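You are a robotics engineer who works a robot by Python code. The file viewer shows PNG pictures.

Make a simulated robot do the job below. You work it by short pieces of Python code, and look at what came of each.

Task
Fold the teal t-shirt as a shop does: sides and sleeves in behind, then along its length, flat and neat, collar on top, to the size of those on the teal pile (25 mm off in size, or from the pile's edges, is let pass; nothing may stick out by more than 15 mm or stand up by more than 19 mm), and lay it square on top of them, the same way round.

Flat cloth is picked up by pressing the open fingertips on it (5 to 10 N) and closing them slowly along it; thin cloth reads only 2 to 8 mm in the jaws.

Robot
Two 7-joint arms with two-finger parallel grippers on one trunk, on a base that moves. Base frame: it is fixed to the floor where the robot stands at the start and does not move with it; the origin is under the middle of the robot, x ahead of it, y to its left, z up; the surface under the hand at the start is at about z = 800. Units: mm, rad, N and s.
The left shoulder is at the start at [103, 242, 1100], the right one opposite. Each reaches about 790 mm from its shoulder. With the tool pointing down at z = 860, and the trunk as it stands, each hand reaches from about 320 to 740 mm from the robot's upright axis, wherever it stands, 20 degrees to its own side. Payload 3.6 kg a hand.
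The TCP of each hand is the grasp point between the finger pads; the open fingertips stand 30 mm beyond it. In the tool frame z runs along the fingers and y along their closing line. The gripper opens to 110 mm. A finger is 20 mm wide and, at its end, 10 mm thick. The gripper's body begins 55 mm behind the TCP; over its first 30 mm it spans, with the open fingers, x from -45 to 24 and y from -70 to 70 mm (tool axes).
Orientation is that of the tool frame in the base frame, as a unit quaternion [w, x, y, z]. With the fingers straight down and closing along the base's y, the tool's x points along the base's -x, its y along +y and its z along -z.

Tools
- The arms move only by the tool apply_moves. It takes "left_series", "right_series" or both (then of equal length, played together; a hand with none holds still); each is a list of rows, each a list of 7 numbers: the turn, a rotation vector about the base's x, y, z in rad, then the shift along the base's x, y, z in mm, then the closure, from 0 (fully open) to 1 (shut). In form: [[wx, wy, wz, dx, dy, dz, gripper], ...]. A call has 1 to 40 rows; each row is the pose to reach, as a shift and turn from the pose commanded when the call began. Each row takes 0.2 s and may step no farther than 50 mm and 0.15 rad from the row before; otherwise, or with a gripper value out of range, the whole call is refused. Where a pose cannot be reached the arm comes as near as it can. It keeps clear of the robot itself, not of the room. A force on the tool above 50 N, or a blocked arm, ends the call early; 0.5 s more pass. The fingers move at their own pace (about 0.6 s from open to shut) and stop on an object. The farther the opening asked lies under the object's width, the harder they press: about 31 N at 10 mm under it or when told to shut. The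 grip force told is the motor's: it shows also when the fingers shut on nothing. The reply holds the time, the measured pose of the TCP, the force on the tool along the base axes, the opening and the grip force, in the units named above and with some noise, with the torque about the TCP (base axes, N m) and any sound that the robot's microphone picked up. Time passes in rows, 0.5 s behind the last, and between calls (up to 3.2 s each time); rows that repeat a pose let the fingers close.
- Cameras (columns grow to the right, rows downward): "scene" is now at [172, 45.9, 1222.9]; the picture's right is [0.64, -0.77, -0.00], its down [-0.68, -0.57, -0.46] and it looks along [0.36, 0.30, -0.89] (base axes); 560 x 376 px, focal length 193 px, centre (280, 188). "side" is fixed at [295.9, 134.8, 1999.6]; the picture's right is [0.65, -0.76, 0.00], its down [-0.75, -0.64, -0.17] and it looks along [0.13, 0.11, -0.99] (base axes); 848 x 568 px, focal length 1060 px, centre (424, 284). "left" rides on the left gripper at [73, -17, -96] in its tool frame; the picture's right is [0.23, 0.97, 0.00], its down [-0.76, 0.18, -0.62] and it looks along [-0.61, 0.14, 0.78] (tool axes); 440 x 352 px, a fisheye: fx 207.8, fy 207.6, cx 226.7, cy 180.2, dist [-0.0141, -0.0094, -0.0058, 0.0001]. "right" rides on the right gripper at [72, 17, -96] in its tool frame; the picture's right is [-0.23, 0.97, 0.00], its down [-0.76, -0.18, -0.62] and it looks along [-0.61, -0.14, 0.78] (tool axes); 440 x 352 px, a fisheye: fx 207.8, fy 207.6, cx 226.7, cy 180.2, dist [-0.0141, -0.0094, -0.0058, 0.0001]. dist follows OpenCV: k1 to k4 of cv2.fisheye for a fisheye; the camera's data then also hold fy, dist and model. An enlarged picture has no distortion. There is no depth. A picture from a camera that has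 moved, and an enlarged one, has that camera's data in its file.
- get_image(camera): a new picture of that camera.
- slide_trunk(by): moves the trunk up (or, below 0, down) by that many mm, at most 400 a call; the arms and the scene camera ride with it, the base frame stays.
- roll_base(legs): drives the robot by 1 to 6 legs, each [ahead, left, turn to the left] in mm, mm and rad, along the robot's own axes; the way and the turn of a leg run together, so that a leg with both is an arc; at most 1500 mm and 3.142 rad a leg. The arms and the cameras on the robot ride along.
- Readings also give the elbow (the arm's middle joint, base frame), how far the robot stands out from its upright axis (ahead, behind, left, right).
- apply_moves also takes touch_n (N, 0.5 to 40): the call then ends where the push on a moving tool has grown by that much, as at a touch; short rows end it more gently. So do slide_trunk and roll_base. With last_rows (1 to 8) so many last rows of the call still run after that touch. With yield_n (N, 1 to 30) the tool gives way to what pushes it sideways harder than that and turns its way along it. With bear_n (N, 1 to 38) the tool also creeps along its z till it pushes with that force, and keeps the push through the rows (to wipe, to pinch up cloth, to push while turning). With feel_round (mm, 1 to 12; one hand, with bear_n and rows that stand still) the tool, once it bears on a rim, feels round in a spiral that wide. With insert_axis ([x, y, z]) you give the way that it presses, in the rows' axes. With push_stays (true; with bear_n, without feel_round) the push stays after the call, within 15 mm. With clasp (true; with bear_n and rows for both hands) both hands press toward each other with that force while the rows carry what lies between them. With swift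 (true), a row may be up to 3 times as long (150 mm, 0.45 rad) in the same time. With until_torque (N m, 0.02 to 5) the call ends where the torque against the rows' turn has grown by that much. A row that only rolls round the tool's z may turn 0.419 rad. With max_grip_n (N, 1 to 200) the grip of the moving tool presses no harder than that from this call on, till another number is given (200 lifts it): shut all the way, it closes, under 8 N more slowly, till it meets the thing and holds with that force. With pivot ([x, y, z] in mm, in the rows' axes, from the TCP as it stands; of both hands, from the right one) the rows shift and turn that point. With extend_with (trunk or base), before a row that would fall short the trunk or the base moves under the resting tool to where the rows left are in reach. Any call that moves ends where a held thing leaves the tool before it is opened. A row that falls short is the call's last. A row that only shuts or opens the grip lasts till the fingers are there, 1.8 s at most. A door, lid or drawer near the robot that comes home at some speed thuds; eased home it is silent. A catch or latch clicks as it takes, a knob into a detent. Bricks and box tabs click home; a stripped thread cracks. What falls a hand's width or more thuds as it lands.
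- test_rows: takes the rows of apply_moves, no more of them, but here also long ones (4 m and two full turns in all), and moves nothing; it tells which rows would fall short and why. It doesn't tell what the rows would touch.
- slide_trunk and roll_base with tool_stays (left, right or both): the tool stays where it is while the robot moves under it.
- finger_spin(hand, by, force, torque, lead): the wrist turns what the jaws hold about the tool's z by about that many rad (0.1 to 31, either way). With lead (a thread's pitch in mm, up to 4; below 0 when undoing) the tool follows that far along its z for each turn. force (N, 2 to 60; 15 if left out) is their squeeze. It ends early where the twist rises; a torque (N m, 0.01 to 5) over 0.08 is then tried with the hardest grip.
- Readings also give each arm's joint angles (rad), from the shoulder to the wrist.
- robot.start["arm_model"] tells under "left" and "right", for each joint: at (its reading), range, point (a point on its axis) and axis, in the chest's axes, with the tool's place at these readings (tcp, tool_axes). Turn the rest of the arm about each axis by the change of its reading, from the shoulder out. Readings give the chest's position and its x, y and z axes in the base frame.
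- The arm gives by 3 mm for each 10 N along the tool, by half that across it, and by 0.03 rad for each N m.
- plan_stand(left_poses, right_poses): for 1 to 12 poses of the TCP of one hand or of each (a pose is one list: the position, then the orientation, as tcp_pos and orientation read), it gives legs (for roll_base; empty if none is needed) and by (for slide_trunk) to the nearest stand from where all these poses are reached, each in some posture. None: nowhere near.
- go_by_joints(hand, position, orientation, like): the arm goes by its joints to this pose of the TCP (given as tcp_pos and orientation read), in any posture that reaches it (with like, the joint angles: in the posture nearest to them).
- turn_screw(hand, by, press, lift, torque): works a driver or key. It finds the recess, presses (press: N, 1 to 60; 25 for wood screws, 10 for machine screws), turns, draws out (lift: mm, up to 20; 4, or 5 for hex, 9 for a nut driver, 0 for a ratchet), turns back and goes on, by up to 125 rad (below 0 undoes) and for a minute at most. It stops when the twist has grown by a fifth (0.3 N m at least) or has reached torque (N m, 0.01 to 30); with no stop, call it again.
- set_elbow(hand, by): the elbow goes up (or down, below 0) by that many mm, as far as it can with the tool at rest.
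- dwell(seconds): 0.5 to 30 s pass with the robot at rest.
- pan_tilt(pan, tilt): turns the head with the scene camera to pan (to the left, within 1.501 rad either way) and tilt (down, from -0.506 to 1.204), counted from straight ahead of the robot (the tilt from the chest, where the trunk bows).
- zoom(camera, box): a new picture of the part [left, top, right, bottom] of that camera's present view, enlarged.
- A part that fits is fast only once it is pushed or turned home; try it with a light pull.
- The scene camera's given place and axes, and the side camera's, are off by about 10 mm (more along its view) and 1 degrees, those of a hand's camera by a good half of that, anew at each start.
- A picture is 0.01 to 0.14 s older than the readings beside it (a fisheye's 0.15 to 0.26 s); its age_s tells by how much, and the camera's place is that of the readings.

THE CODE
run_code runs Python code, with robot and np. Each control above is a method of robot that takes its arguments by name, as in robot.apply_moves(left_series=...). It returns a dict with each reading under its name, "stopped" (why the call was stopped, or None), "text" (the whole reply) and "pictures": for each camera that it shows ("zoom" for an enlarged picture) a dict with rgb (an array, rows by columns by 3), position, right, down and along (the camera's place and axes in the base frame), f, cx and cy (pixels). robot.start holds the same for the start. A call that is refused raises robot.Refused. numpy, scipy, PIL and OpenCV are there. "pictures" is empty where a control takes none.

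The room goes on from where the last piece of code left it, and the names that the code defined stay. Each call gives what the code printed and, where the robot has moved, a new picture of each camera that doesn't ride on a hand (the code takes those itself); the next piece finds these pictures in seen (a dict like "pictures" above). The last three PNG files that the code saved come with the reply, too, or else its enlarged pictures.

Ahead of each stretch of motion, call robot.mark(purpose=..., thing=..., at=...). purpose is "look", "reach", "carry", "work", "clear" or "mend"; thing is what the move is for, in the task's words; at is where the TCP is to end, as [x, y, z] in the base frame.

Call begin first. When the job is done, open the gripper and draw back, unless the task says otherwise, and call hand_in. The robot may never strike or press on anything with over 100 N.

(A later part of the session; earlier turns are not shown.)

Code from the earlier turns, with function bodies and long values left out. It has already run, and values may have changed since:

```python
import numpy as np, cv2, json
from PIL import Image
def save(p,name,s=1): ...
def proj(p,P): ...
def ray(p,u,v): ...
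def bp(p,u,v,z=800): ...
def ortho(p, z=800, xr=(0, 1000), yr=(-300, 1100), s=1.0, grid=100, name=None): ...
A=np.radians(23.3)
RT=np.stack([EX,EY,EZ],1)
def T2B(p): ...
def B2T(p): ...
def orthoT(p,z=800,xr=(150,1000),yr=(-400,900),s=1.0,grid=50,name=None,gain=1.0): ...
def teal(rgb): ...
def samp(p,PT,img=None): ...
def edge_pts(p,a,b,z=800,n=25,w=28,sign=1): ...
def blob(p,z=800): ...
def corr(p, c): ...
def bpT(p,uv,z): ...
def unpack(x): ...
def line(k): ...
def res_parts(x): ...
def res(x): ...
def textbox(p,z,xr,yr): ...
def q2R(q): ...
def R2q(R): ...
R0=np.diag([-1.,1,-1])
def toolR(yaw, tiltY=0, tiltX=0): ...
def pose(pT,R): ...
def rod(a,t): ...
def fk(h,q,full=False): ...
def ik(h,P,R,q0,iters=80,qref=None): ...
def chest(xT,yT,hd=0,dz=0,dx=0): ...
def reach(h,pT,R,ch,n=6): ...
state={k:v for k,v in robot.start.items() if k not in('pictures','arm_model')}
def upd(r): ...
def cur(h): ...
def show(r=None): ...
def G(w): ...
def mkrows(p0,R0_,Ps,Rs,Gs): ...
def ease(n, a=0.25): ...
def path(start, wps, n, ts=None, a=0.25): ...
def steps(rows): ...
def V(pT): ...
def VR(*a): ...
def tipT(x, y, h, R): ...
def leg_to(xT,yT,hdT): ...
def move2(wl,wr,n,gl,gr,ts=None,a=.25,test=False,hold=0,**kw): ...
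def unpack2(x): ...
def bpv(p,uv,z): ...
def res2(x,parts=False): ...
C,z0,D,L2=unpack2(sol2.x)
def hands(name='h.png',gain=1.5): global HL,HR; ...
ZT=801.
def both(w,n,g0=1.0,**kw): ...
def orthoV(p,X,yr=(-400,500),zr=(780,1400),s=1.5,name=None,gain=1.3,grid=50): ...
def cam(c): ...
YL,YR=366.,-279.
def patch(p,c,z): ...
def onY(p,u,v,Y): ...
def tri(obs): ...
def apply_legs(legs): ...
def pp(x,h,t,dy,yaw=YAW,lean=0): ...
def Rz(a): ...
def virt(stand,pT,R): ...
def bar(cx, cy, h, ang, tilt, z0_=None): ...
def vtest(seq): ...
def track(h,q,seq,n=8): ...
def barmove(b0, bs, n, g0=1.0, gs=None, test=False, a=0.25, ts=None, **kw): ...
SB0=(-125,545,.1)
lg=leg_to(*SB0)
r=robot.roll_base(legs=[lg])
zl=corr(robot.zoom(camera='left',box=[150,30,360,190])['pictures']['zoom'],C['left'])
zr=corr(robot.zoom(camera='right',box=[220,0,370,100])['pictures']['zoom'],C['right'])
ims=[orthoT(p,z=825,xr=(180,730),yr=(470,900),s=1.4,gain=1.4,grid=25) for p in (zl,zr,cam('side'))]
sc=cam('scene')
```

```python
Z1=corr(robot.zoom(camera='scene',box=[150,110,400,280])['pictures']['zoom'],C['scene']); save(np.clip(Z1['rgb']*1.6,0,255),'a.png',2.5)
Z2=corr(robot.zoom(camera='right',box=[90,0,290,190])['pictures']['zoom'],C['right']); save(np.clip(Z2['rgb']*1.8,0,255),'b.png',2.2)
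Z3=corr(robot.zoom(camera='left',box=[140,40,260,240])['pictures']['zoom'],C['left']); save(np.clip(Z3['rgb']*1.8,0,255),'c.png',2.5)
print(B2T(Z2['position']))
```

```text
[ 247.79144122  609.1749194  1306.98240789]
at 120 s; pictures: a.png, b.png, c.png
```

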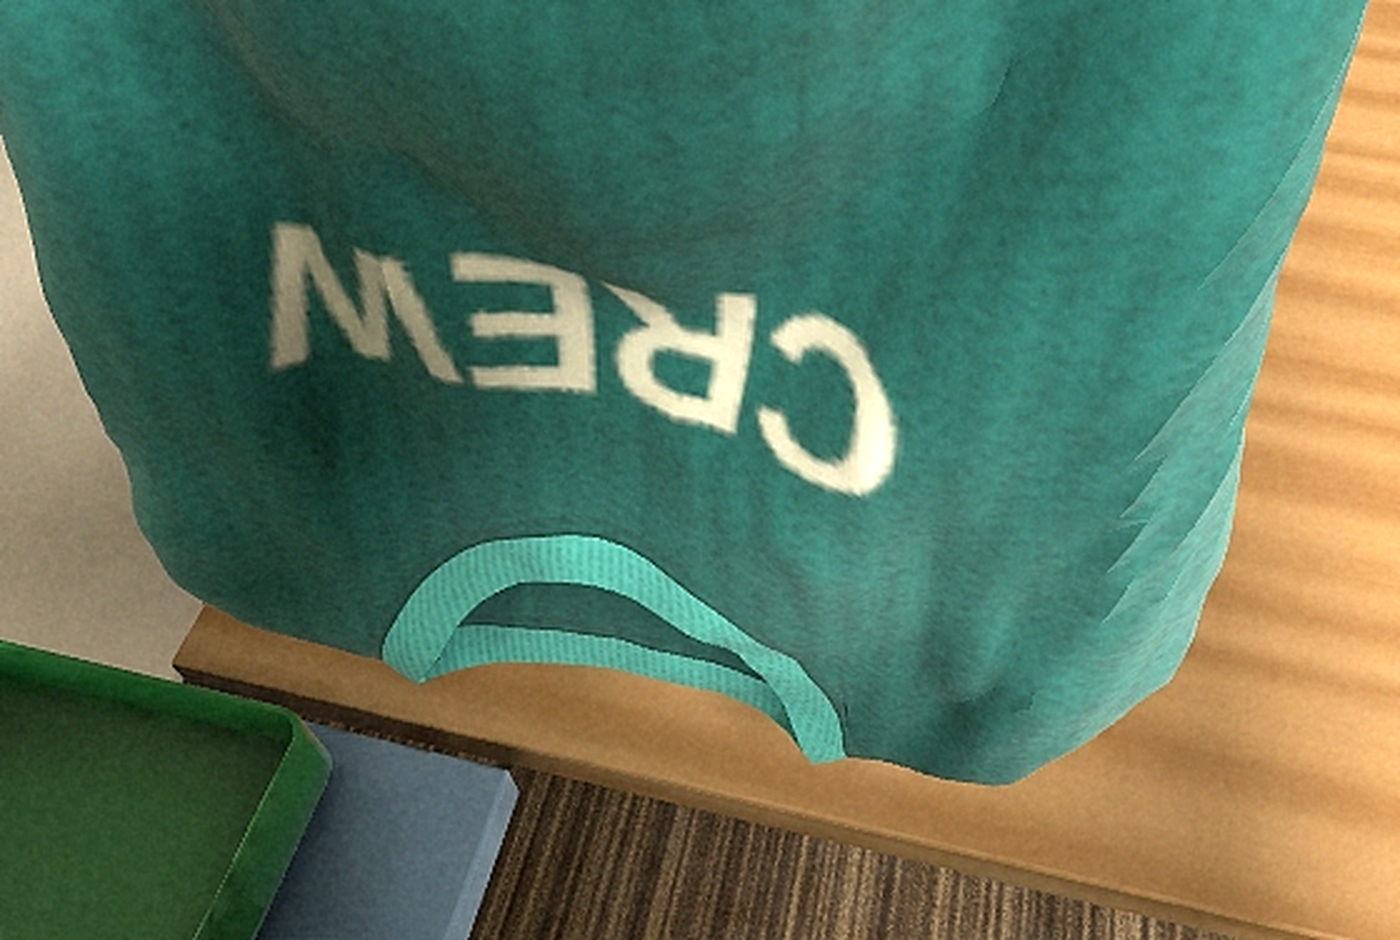

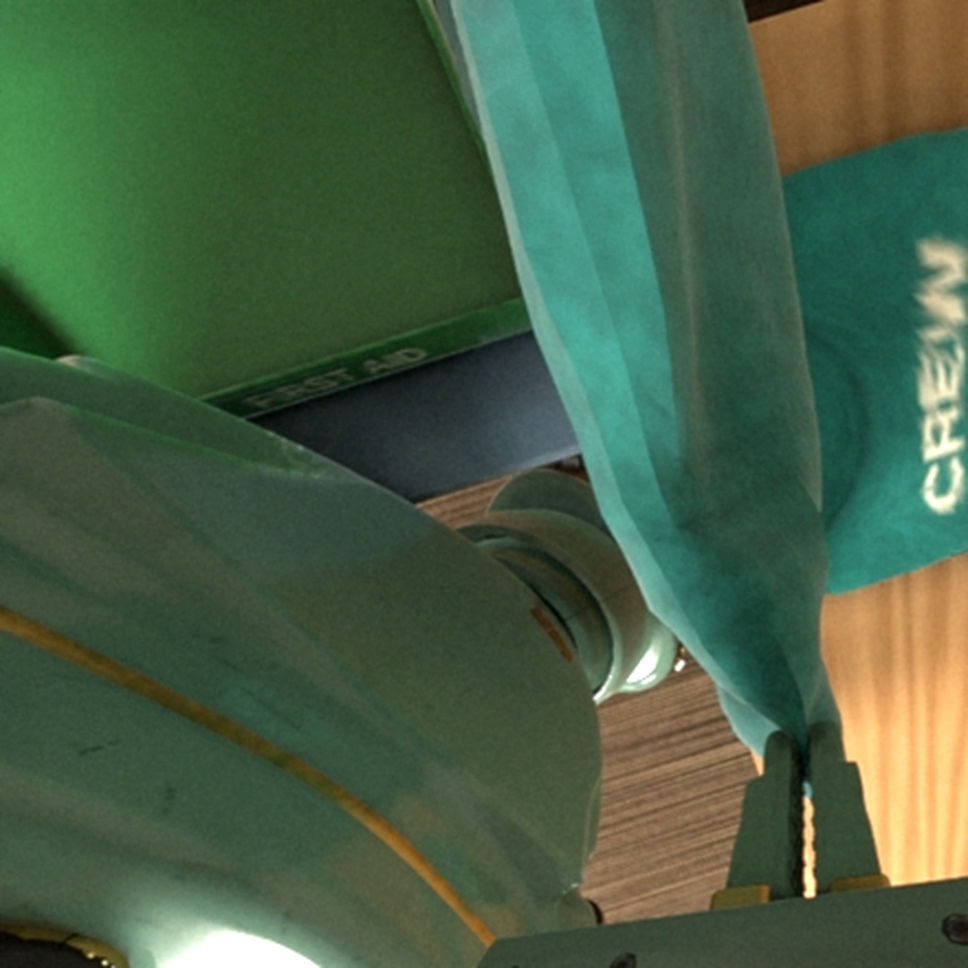

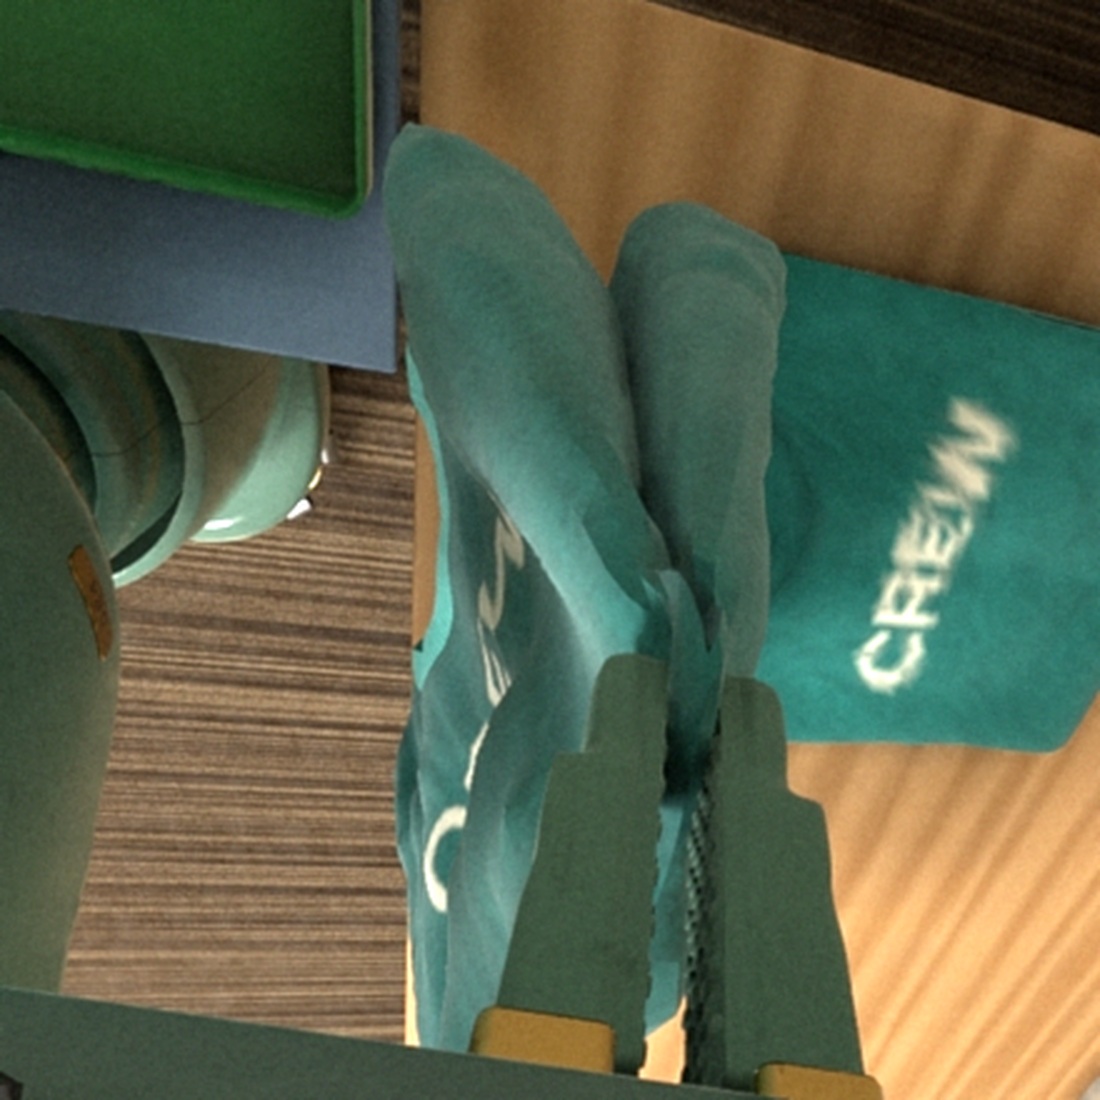

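```python
print('tipL',tri([(Z1,422/2.5,682/2.5),(Z3,408/2.5,345/2.5)]),'tipR',tri([(Z1,815/2.5,762/2.5),(Z3,416/2.5,652/2.5)]))
print('left corner',tri([(Z1,165/2.5,575/2.5),(Z3,408/2.5,126/2.5)]),tri([(Z1,135/2.5,500/2.5),(Z3,408/2.5,126/2.5)]))
def onZ(p,u,v,z): return np.round(B2T(bp(p,u,v,z)))
for uv in((1010,785),(1170,682),(1228,560),(165,575),(135,500)): print(uv,[onZ(Z1,uv[0]/2.5,uv[1]/2.5,z).tolist() for z in(870,890,930)])
for uv in((408,126),(685,203),(780,250),(612,290)): print('L',uv,[onZ(Z3,uv[0]/2.5,uv[1]/2.5,z).tolist() for z in(870,890,930)])
```

```text
tipL (array([202.6, 730.8, 850. ]), np.float64(1.4)) tipR (array([207.4, 576.3, 850. ]), np.float64(2.1))
left corner (array([203.1, 815. , 902.2]), np.float64(3.1)) (array([208.5, 816.3, 938.5]), np.float64(1.0))
(1010, 785) [[206.0, 510.0, 870.0], [198.0, 514.0, 890.0], [183.0, 521.0, 930.0]]
(1170, 682) [[257.0, 456.0, 870.0], [247.0, 463.0, 890.0], [226.0, 476.0, 930.0]]
(1228, 560) [[315.0, 434.0, 870.0], [301.0, 441.0, 890.0], [275.0, 457.0, 930.0]]
(165, 575) [[213.0, 840.0, 870.0], [205.0, 825.0, 890.0], [189.0, 797.0, 930.0]]
(135, 500) [[242.0, 871.0, 870.0], [232.0, 855.0, 890.0], [213.0, 823.0, 930.0]]
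L (408, 126) [[204.0, 811.0, 870.0], [205.0, 812.0, 890.0], [207.0, 816.0, 930.0]]
L (685, 203) [[311.0, 807.0, 870.0], [307.0, 809.0, 890.0], [299.0, 813.0, 930.0]]
L (780, 250) [[354.0, 798.0, 870.0], [348.0, 800.0, 890.0], [336.0, 805.0, 930.0]]
L (612, 290) [[286.0, 771.0, 870.0], [283.0, 774.0, 890.0], [278.0, 782.0, 930.0]]
at 120 s; pictures: none, as the robot has not moved
```

```python
p=robot.get_image(camera="scene")['pictures']['scene']
save(p,'scene.png',2)
hands()
```

```text
at 120 s; pictures: scene.png, h.png
```

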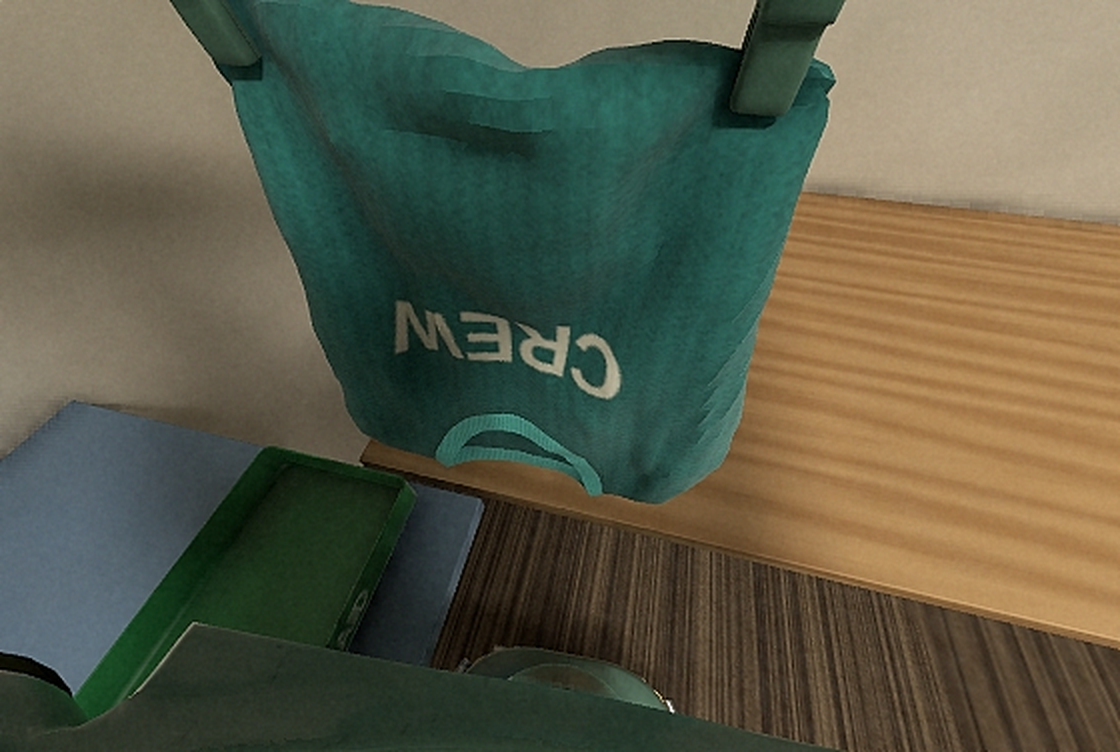

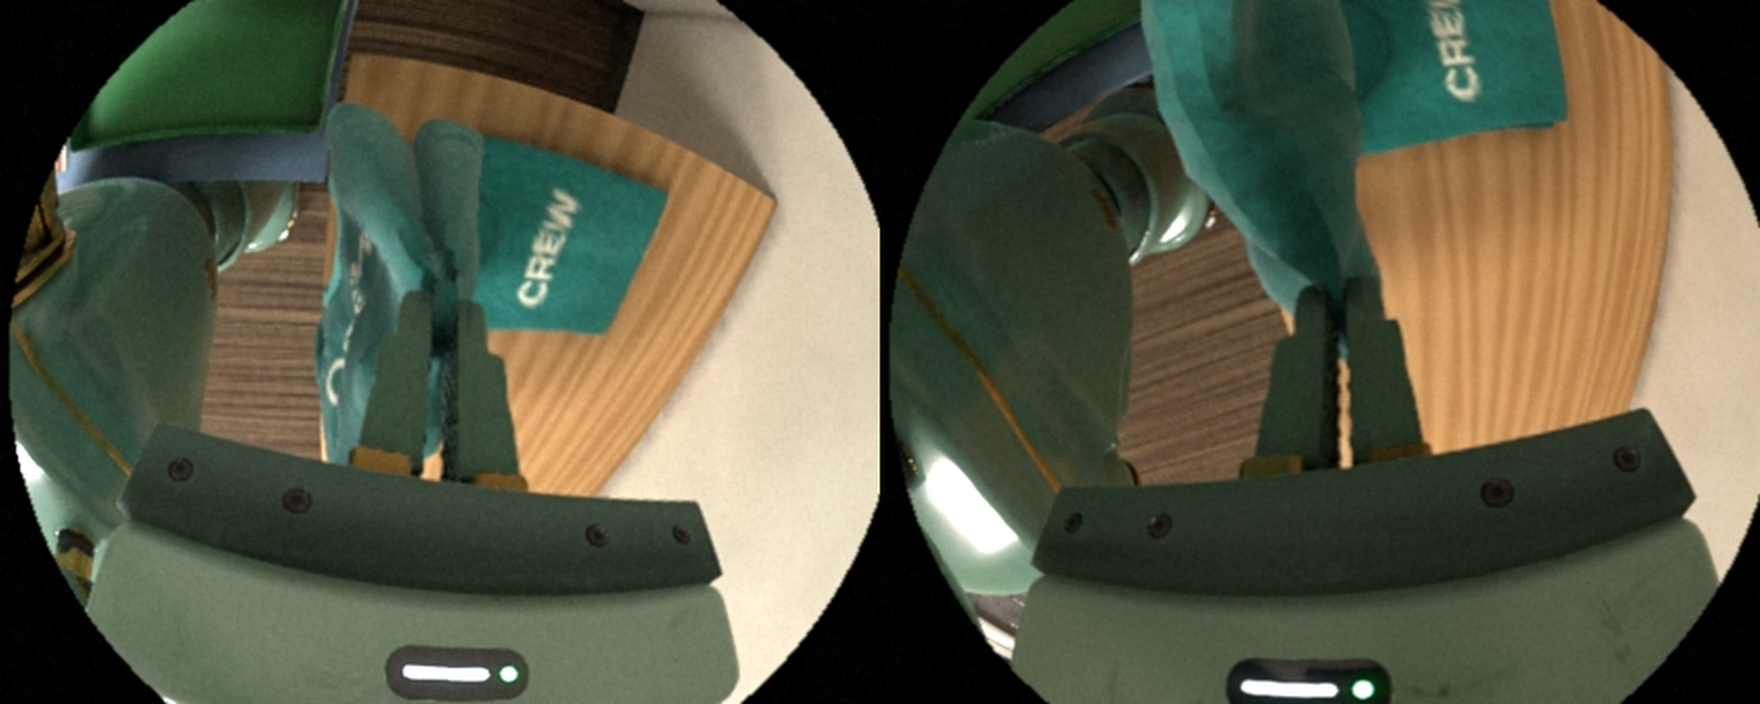

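```python
print({k:v for k,v in state.items() if k not in('pictures','text')})
SA=(0,191,-0.55)
seq=[(SA,(366,49,385,.915,-.2)),(SA,(450,60,385,.45,-.1)),(SA,(520,70,375,0,0)),(SA,(520,70,250,0,0)),(SA,(520,70,120,0,0)),(SA,(520,70,10,0,0))]
print(vtest(seq))
for hs in (85,75,68):
    HS=116; ser={}
    for i,h in enumerate(('left','right')):
        p0,R0h=cur(h); HS=116; PR=[virt(st_,*bar(*b)[i]) for st_,b in seq]; HS=hs
        PR+=[virt(SA,*bar(520,70,hh,0,0)[i]) for hh in (40,0,200,385)]
        ser[h+'_series']=mkrows(p0,R0h,[a for a,b in PR],[b for a,b in PR],[.5]*len(PR))
    print(hs,robot.test_rows(**ser)['text'])
HS=116
```

```text
{'stopped': None, 'clock': 118.9, 'left_tcp_pos': [-69.5, 808.3, 1215.4], 'left_orientation': [0.056, 0.557, 0.824, 0.082], 'left_ft_force': [-0.4, -0.1, -0.4], 'left_wrist_torque': [0.02, -0.03, -0.05], 'left_grip_width': 6.6, 'left_finger_force': 20.2, 'left_joint angles': [2.644, 0.782, -1.536, 1.908, -1.808, 2.327, 1.836], 'left_elbow': [-303.1, 968.9, 1283.1], 'right_tcp_pos': [17.9, 593.1, 1215.5], 'right_orientation': [0.055, 0.556, 0.825, 0.084], 'right_ft_force': [0.1, -0.5, -0.7], 'right_wrist_torque': [0.09, 0.02, -0.05], 'right_grip_width': 4.7, 'right_finger_force': 31.1, 'right_joint angles': [2.532, 0.319, -1.344, 1.758, -1.852, 2.34, -0.761], 'right_elbow': [106.9, 333.0, 1310.1], 'trunk travel left (down, up)': [-220.0, 544.0], 'robot x, y, heading': [-326.5, 458.5, 0.492], 'stands out': [440.0, 320.0, 500.0, 370.0], 'chest position': [-253.7, 495.7, 1106.2], 'chest axes': [[0.8586, 0.4585, -0.2295], [-0.4711, 0.8821, -0.0001], [0.2024, 0.1082, 0.9733]], 'head pan, tilt': [0.15, 0.948], "left joints allow a turn about the tool's z of": [4.887, -1.396], "right joints allow a turn about the tool's z of": [4.014, -2.269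], 'left_mean force': [-0.47, 0.65, 7.87], 'right_mean force': [0.49, -0.11, 8.02]}
every row is in reach
85 every row is in reach
75 every row is in reach
68 right hand would fall short: row 10 (row 10: joint 2 at its end (1 is at the shoulder); short by 6.0 mm and 0.0 rad; the last pose is in reach with the trunk moved by 50.0 mm; with extend_with the robot looks for a place from which the rows are in reach)
at 120 s; pictures: scene, side
```

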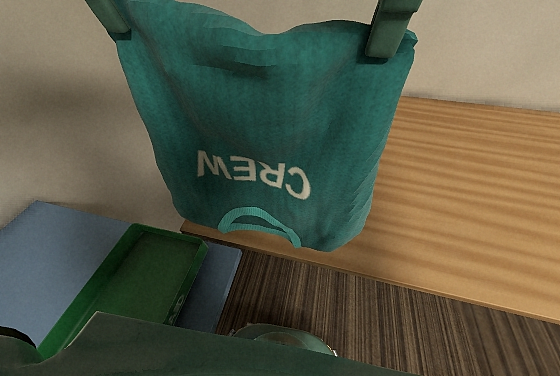

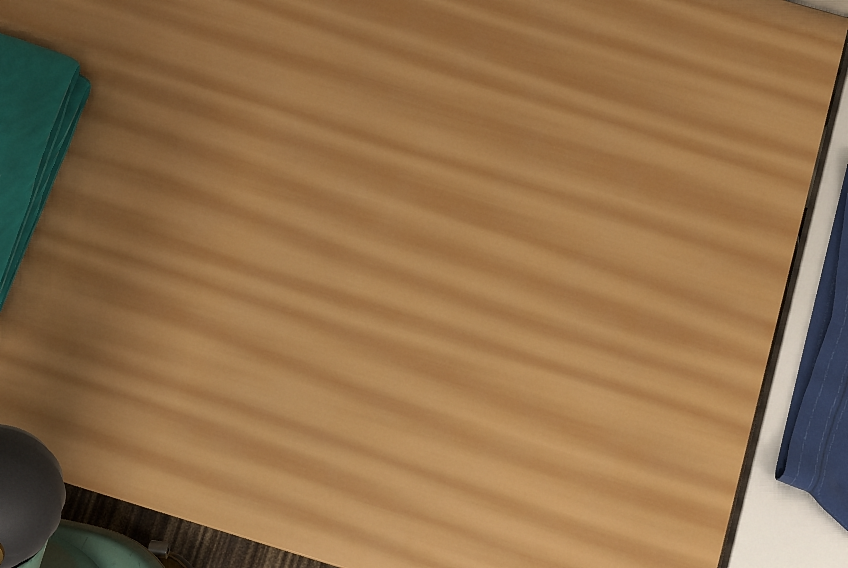

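```python
robot.mark(purpose="mend",thing="teal t-shirt",at=[float(v) for v in T2B([520,70,ZT+380+30])])
lg=leg_to(*SA); print(lg, apply_legs([lg]))
r=robot.roll_base(legs=[lg]); show(r)
pl=B2T(cur('left')[0]); pr=B2T(cur('right')[0]); c=(pl+pr)/2; ang=np.arctan2(*(pl-pr)[1::-1]); print(c,ang,np.linalg.norm(pl-pr))
```

```text
[201.41826637536437, -327.79878692808154, -0.6353382842853212] (array([ -0., 191.]), np.float64(-0.55))
stopped: None
left T [ 433.9  143.8 1215.3] z-axis [ 0.16 -0.12 -0.98] y-axis [ 0.78 -0.6   0.2 ] F(T) [-0.4  0.3 -0.7] w 6.6 gf 20.0 q [2.64, 0.78, -1.54, 1.91, -1.81, 2.33, 1.84]
right T [ 292.8  -40.7 1215.5] z-axis [ 0.16 -0.12 -0.98] y-axis [ 0.78 -0.59  0.2 ] F(T) [-0.5 -0.3 -0.7] w 4.7 gf 31.0 q [2.53, 0.32, -1.34, 1.76, -1.85, 2.34, -0.76]
base [-74.1, 171.3, -0.148] chest [8.4, 160.0, 1106.3] t 123.0
[ 363.31821954   51.5447752  1215.4       ] 0.9180074832254594 232.3008609540653
at 123 s; pictures: scene, side
```

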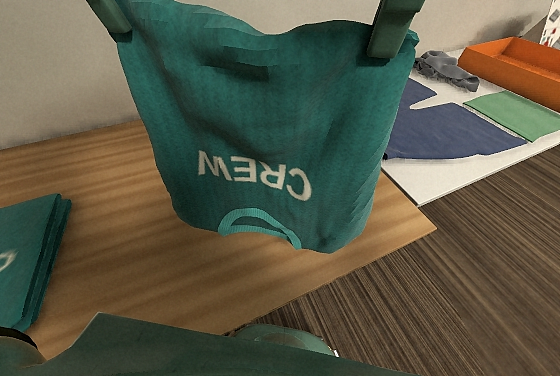

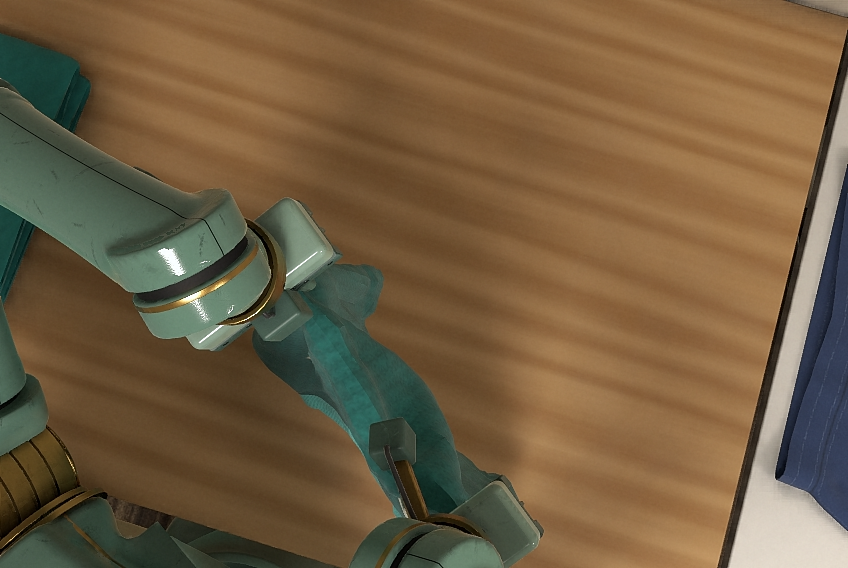

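```python
b0=(c[0]+30*.16,c[1]-30*.12,385,ang,-.2)
r=barmove(b0,[(450,75,380,.42,-.08),(520,85,345,0,0)],12)
hands()
```

```text
left max step (np.float64(23.8), np.float64(0.097))
right max step (np.float64(20.2), np.float64(0.097))
every row is in reach
stopped: None
left T [ 636.    85.1 1175.8] z-axis [-0. -0. -1.] y-axis [ 0. -1.  0.] F(T) [ 0.1  0.4 -0.4] w 6.2 gf 19.2 q [2.48, 0.43, -1.99, 0.96, -1.86, 2.32, 0.17]
right T [ 404.3   85.2 1175.6] z-axis [ 0.  0. -1.] y-axis [-0. -1.  0.] F(T) [-0.1 -0.1 -0.7] w 4.7 gf 30.9 q [2.4, -0.22, -1.39, 1.12, -1.9, 2.33, 0.06]
base [-74.2, 171.4, -0.148] chest [8.3, 160.4, 1106.4] t 127.6
at 128 s; pictures: scene, side, h.png
```

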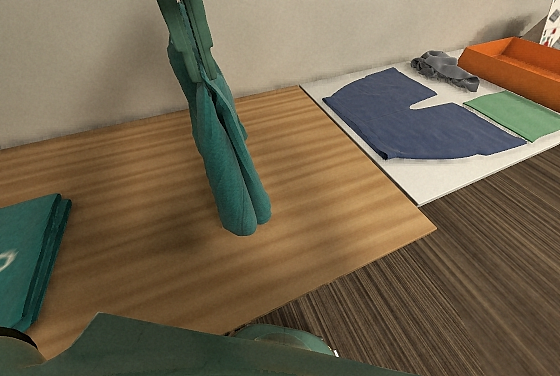

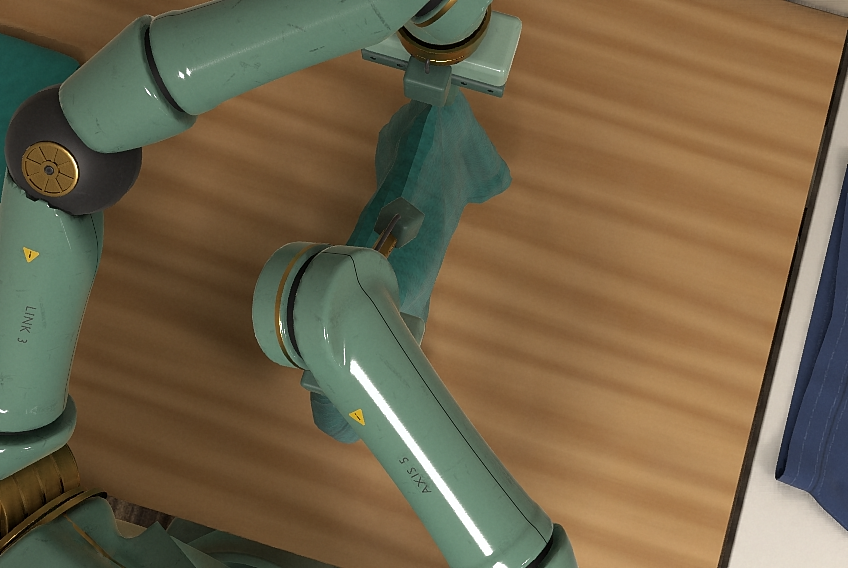

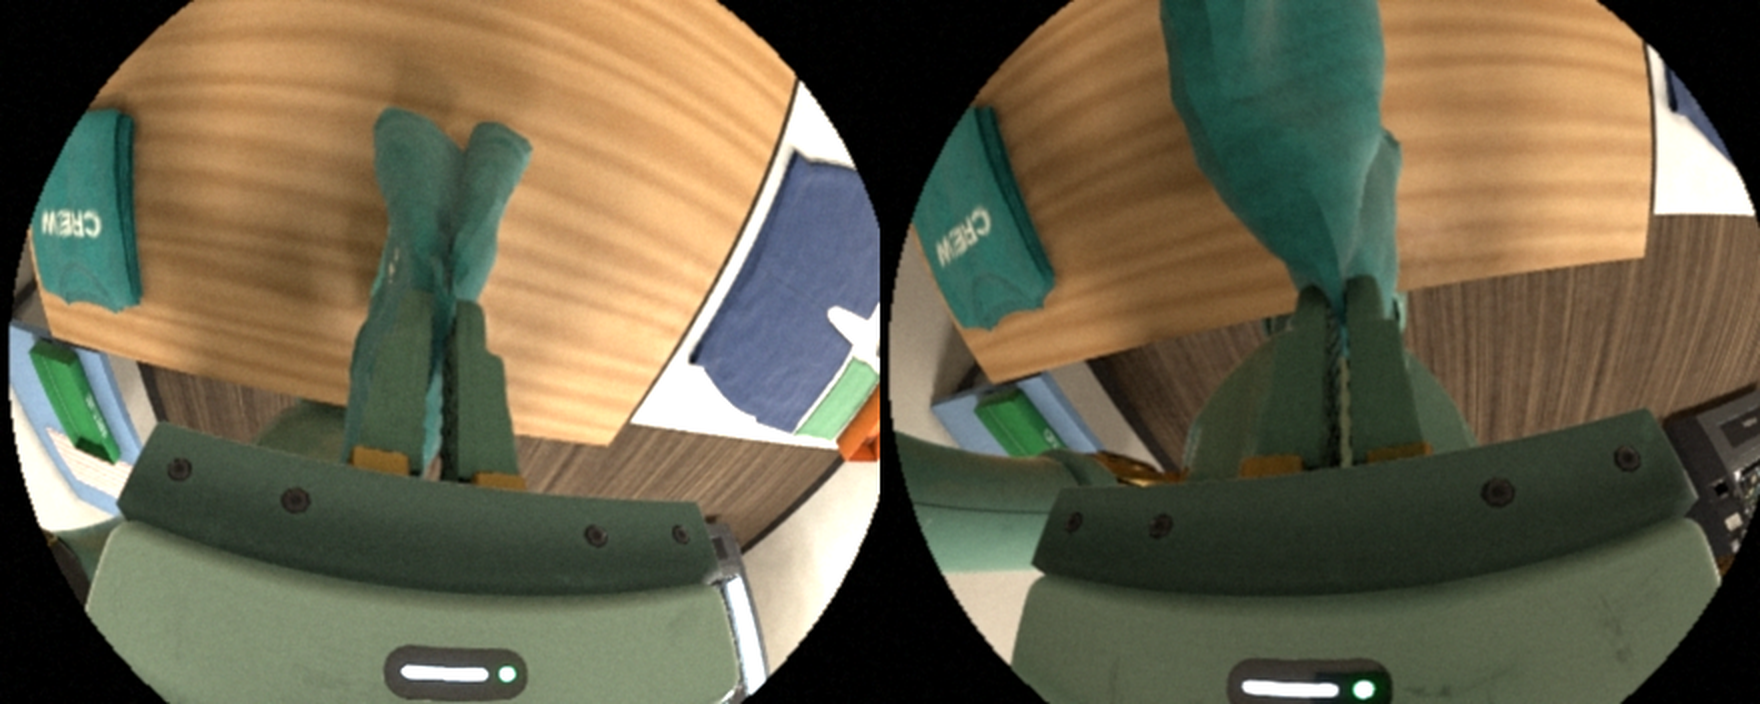

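```python
r=barmove((520,85,345,0,0),[(520,65,325,0,0),(520,-15,302,0,0)],8)
hands()
S=cam('scene'); z=robot.zoom(camera='scene',box=[150,60,390,300])['pictures']['zoom']; save(z,'z.png')
```

```text
left max step (np.float64(17.5), np.float64(0.003))
right max step (np.float64(17.5), np.float64(0.002))
every row is in reach
stopped: None
left T [ 635.9  -15.1 1132.7] z-axis [ 0.01 -0.   -1.  ] y-axis [ 0. -1.  0.] F(T) [-0.3  0.3 -0.7] w 6.2 gf 19.1 q [2.29, 0.1, -1.98, 0.56, -1.85, 2.27, 0.14]
right T [ 403.8  -14.8 1133.3] z-axis [-0. -0. -1.] y-axis [-0. -1.  0.] F(T) [ 0.  -0.2 -0.8] w 4.7 gf 30.6 q [2.26, 0.06, -1.42, 1.39, -1.97, 2.28, 0.05]
base [-74.1, 171.3, -0.148] chest [8.4, 160.2, 1106.6] t 131.1
at 132 s; pictures: scene, side, h.png, z.png
```

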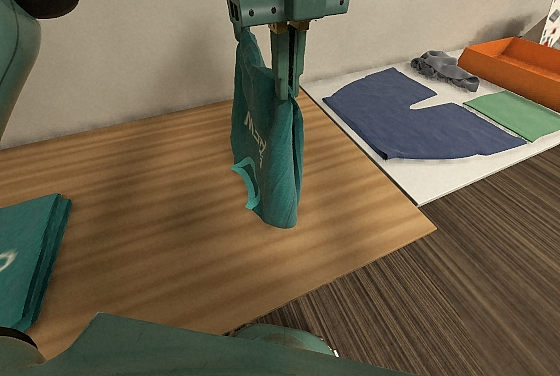

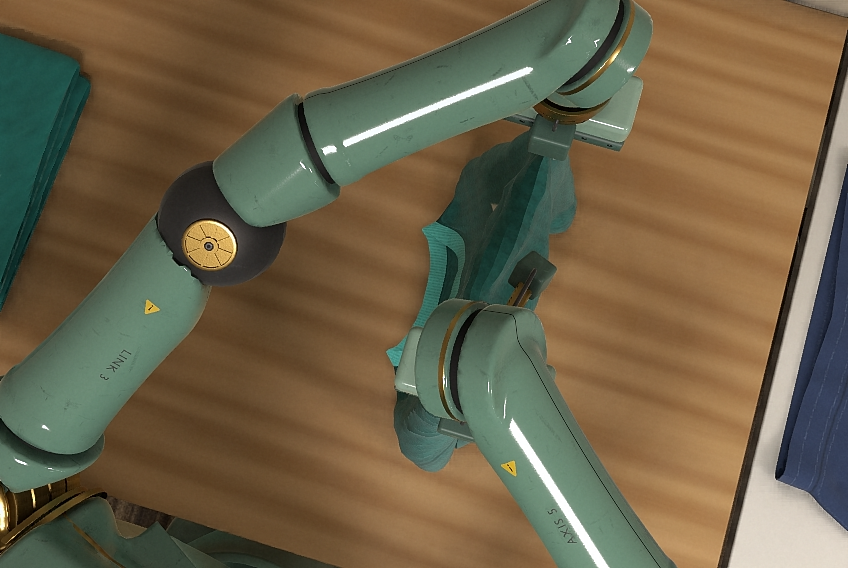

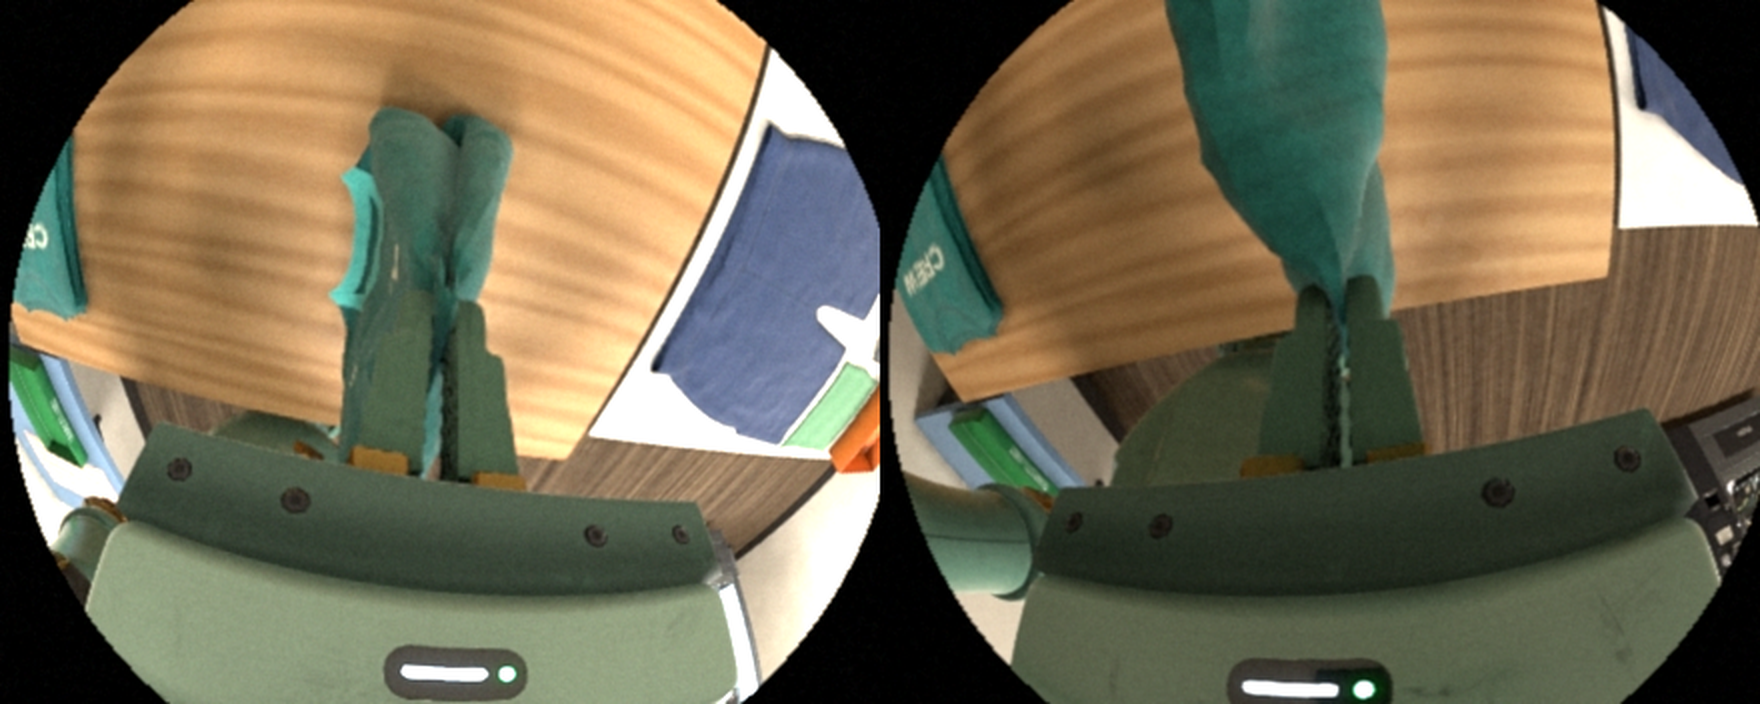

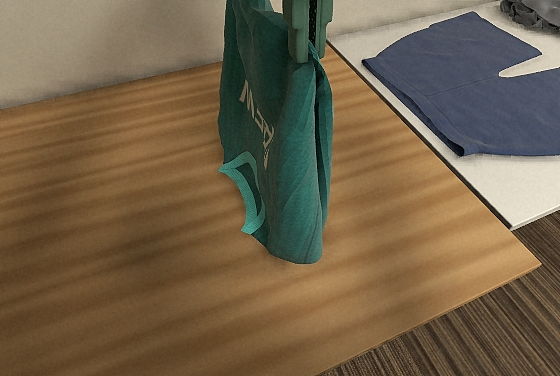

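```python
r=barmove((520,-15,302,0,0),[(520,35,299,0,0),(520,80,278,0,0)],7)
hands()
z=robot.zoom(camera='scene',box=[130,60,370,300])['pictures']['zoom']; save(z,'z.png')
```

```text
left max step (np.float64(17.6), np.float64(0.007))
right max step (np.float64(17.6), np.float64(0.004))
every row is in reach
stopped: None
left T [ 635.8   80.3 1109.4] z-axis [-0.  0. -1.] y-axis [-0.01 -1.   -0.  ] F(T) [-0.4  0.4 -0.6] w 6.2 gf 19.2 q [2.36, 0.53, -1.91, 1.16, -1.86, 2.14, 0.39]
right T [ 403.9   80.8 1109.8] z-axis [-0. -0. -1.] y-axis [ 0.01 -1.    0.  ] F(T) [-0.1 -0.3 -0.5] w 4.7 gf 31.3 q [2.23, -0.17, -1.38, 1.33, -1.97, 2.22, 0.24]
base [-74.1, 171.3, -0.148] chest [8.3, 160.2, 1106.7] t 134.3
at 135 s; pictures: scene, side, h.png, z.png
```

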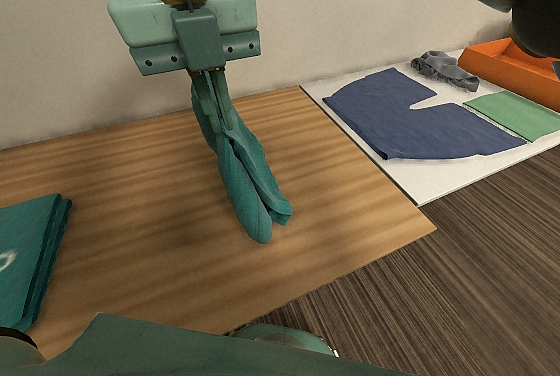

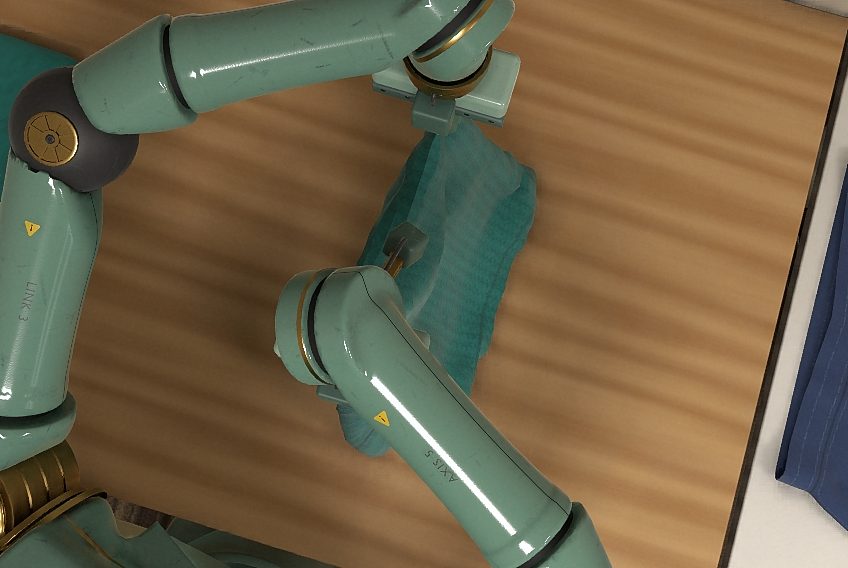

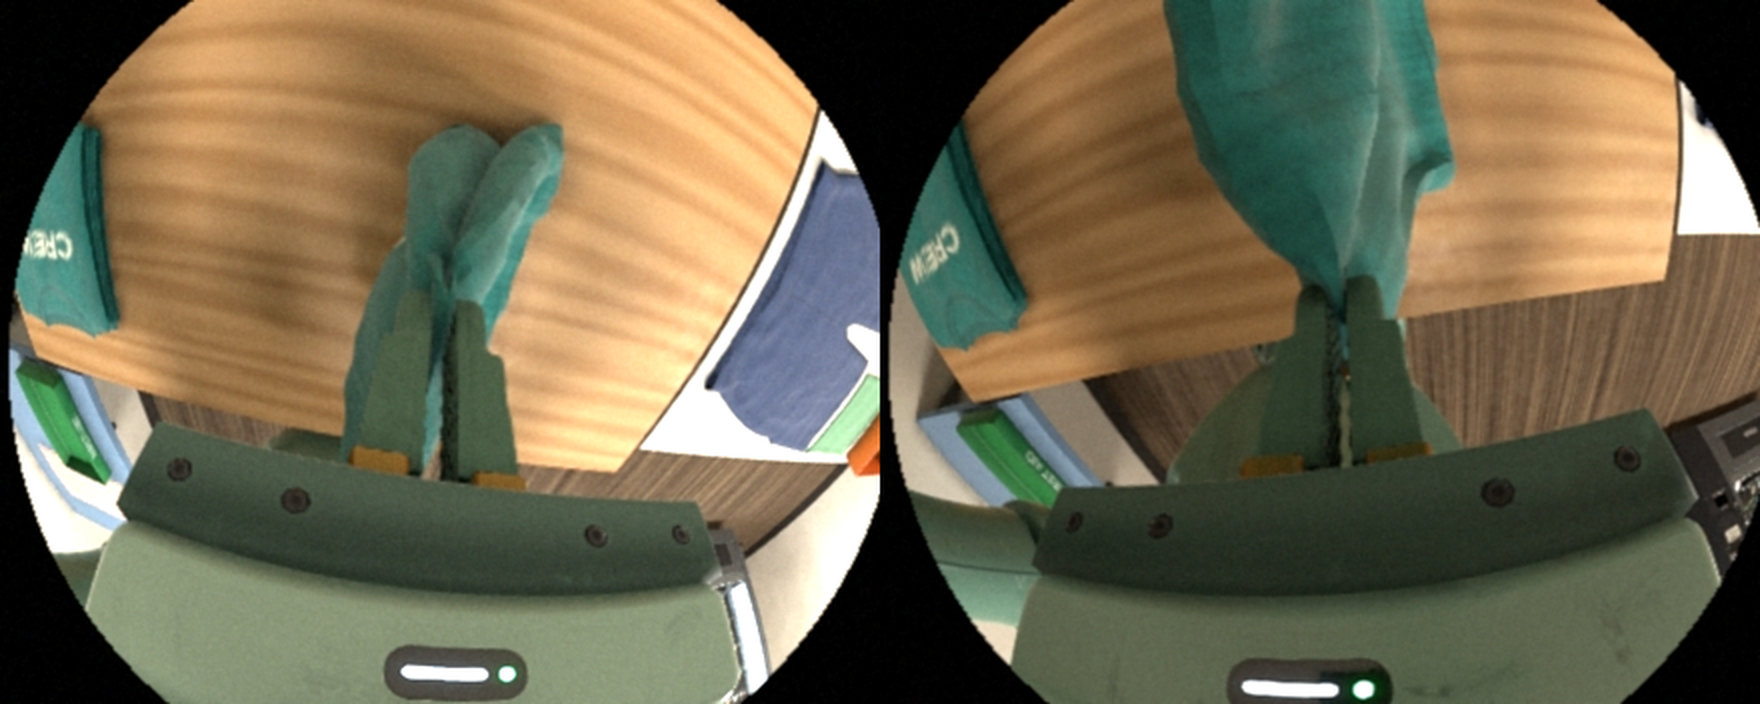

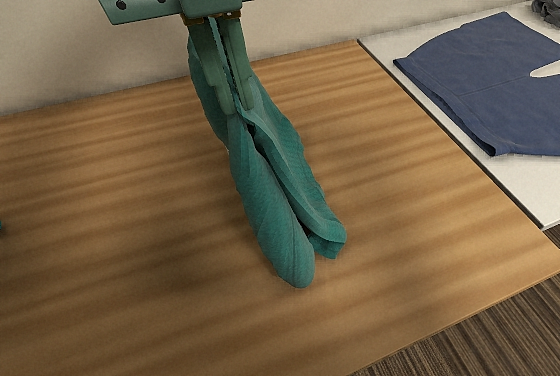

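```python
z=robot.zoom(camera='scene',box=[205,150,325,260])['pictures']['zoom']; save(z,'z.png',1.5)
z2=robot.zoom(camera='side',box=[300,100,600,470])['pictures']['zoom']; save(z2,'z2.png',1.5)
z3=robot.zoom(camera='left',box=[150,40,320,200])['pictures']['zoom']; save(np.clip(z3['rgb']*1.5,0,255),'z3.png',2)
```

```text
at 135 s; pictures: z.png, z2.png, z3.png
```

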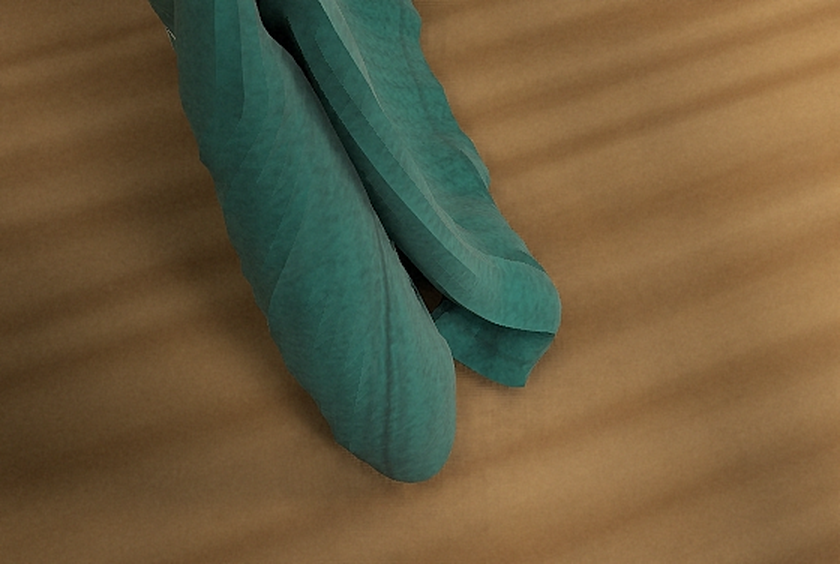

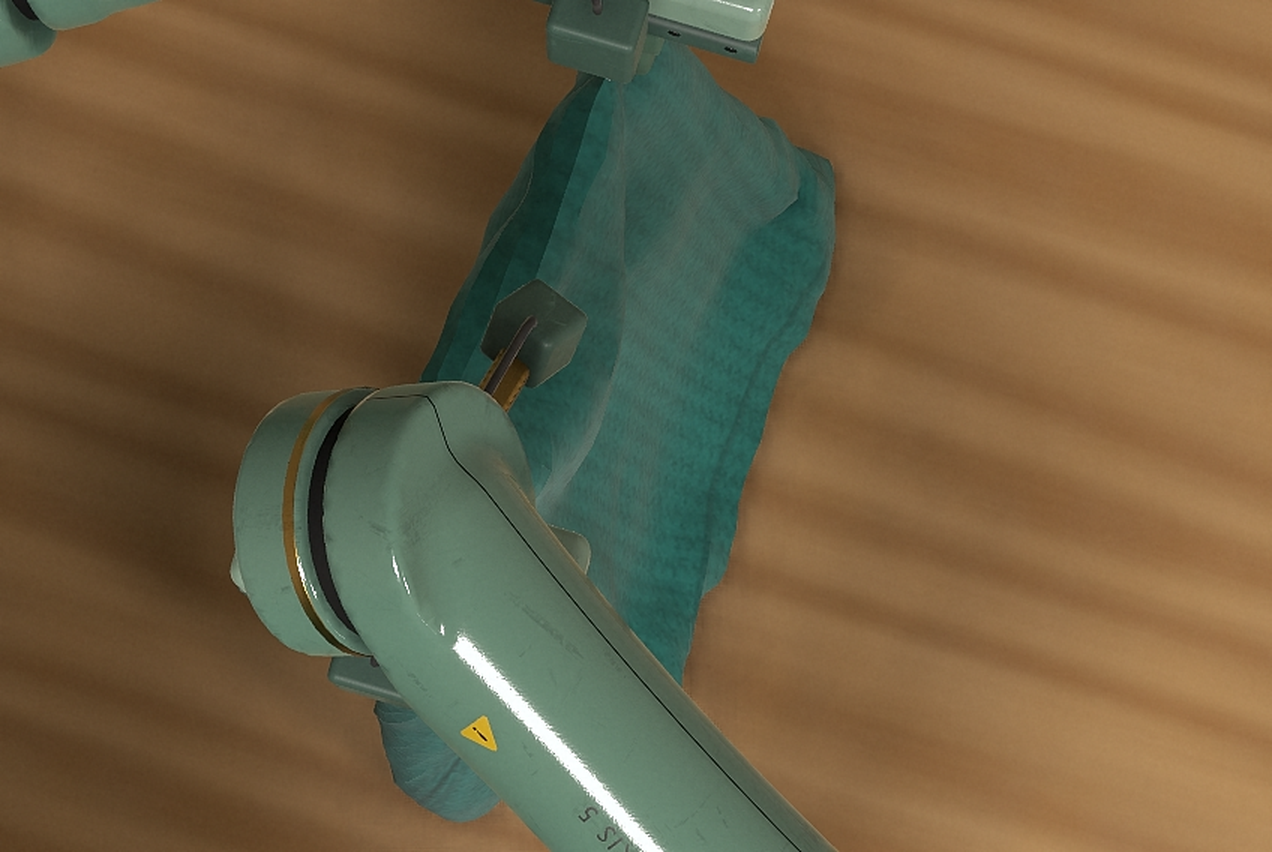

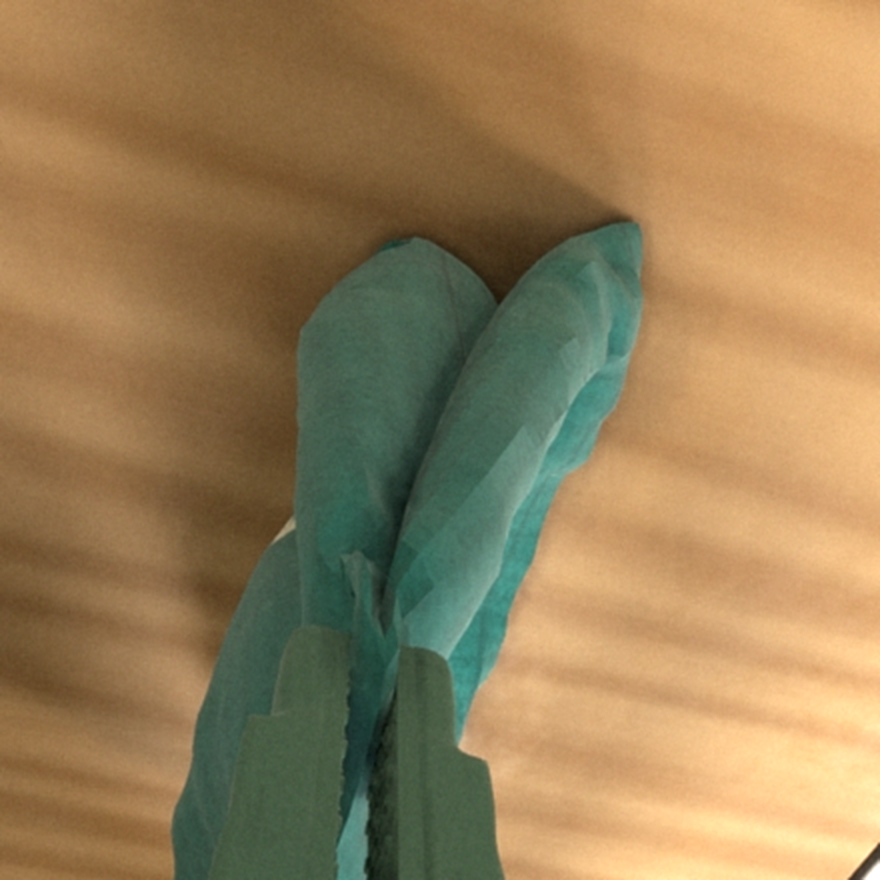

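```python
print(YL,YR,list(C.keys()))
zs=corr(robot.zoom(camera='scene',box=[170,90,350,270])['pictures']['zoom'],C['scene'])
a=orthoT(zs,803,(250,800),(-150,250),1.6,50,None,1.4)
sd=cam('side'); b=orthoT(sd,803,(250,800),(-150,250),1.6,50,None,1.4)
hl=cam('left'); c_=orthoT(hl,803,(250,800),(-150,250),1.6,50,None,1.6)
Image.fromarray(np.hstack([a,b,c_])).save('o.png')
```

```text
366.0 -279.0 ['scene', 'right', 'left', 'side']
at 135 s; pictures: o.png
```

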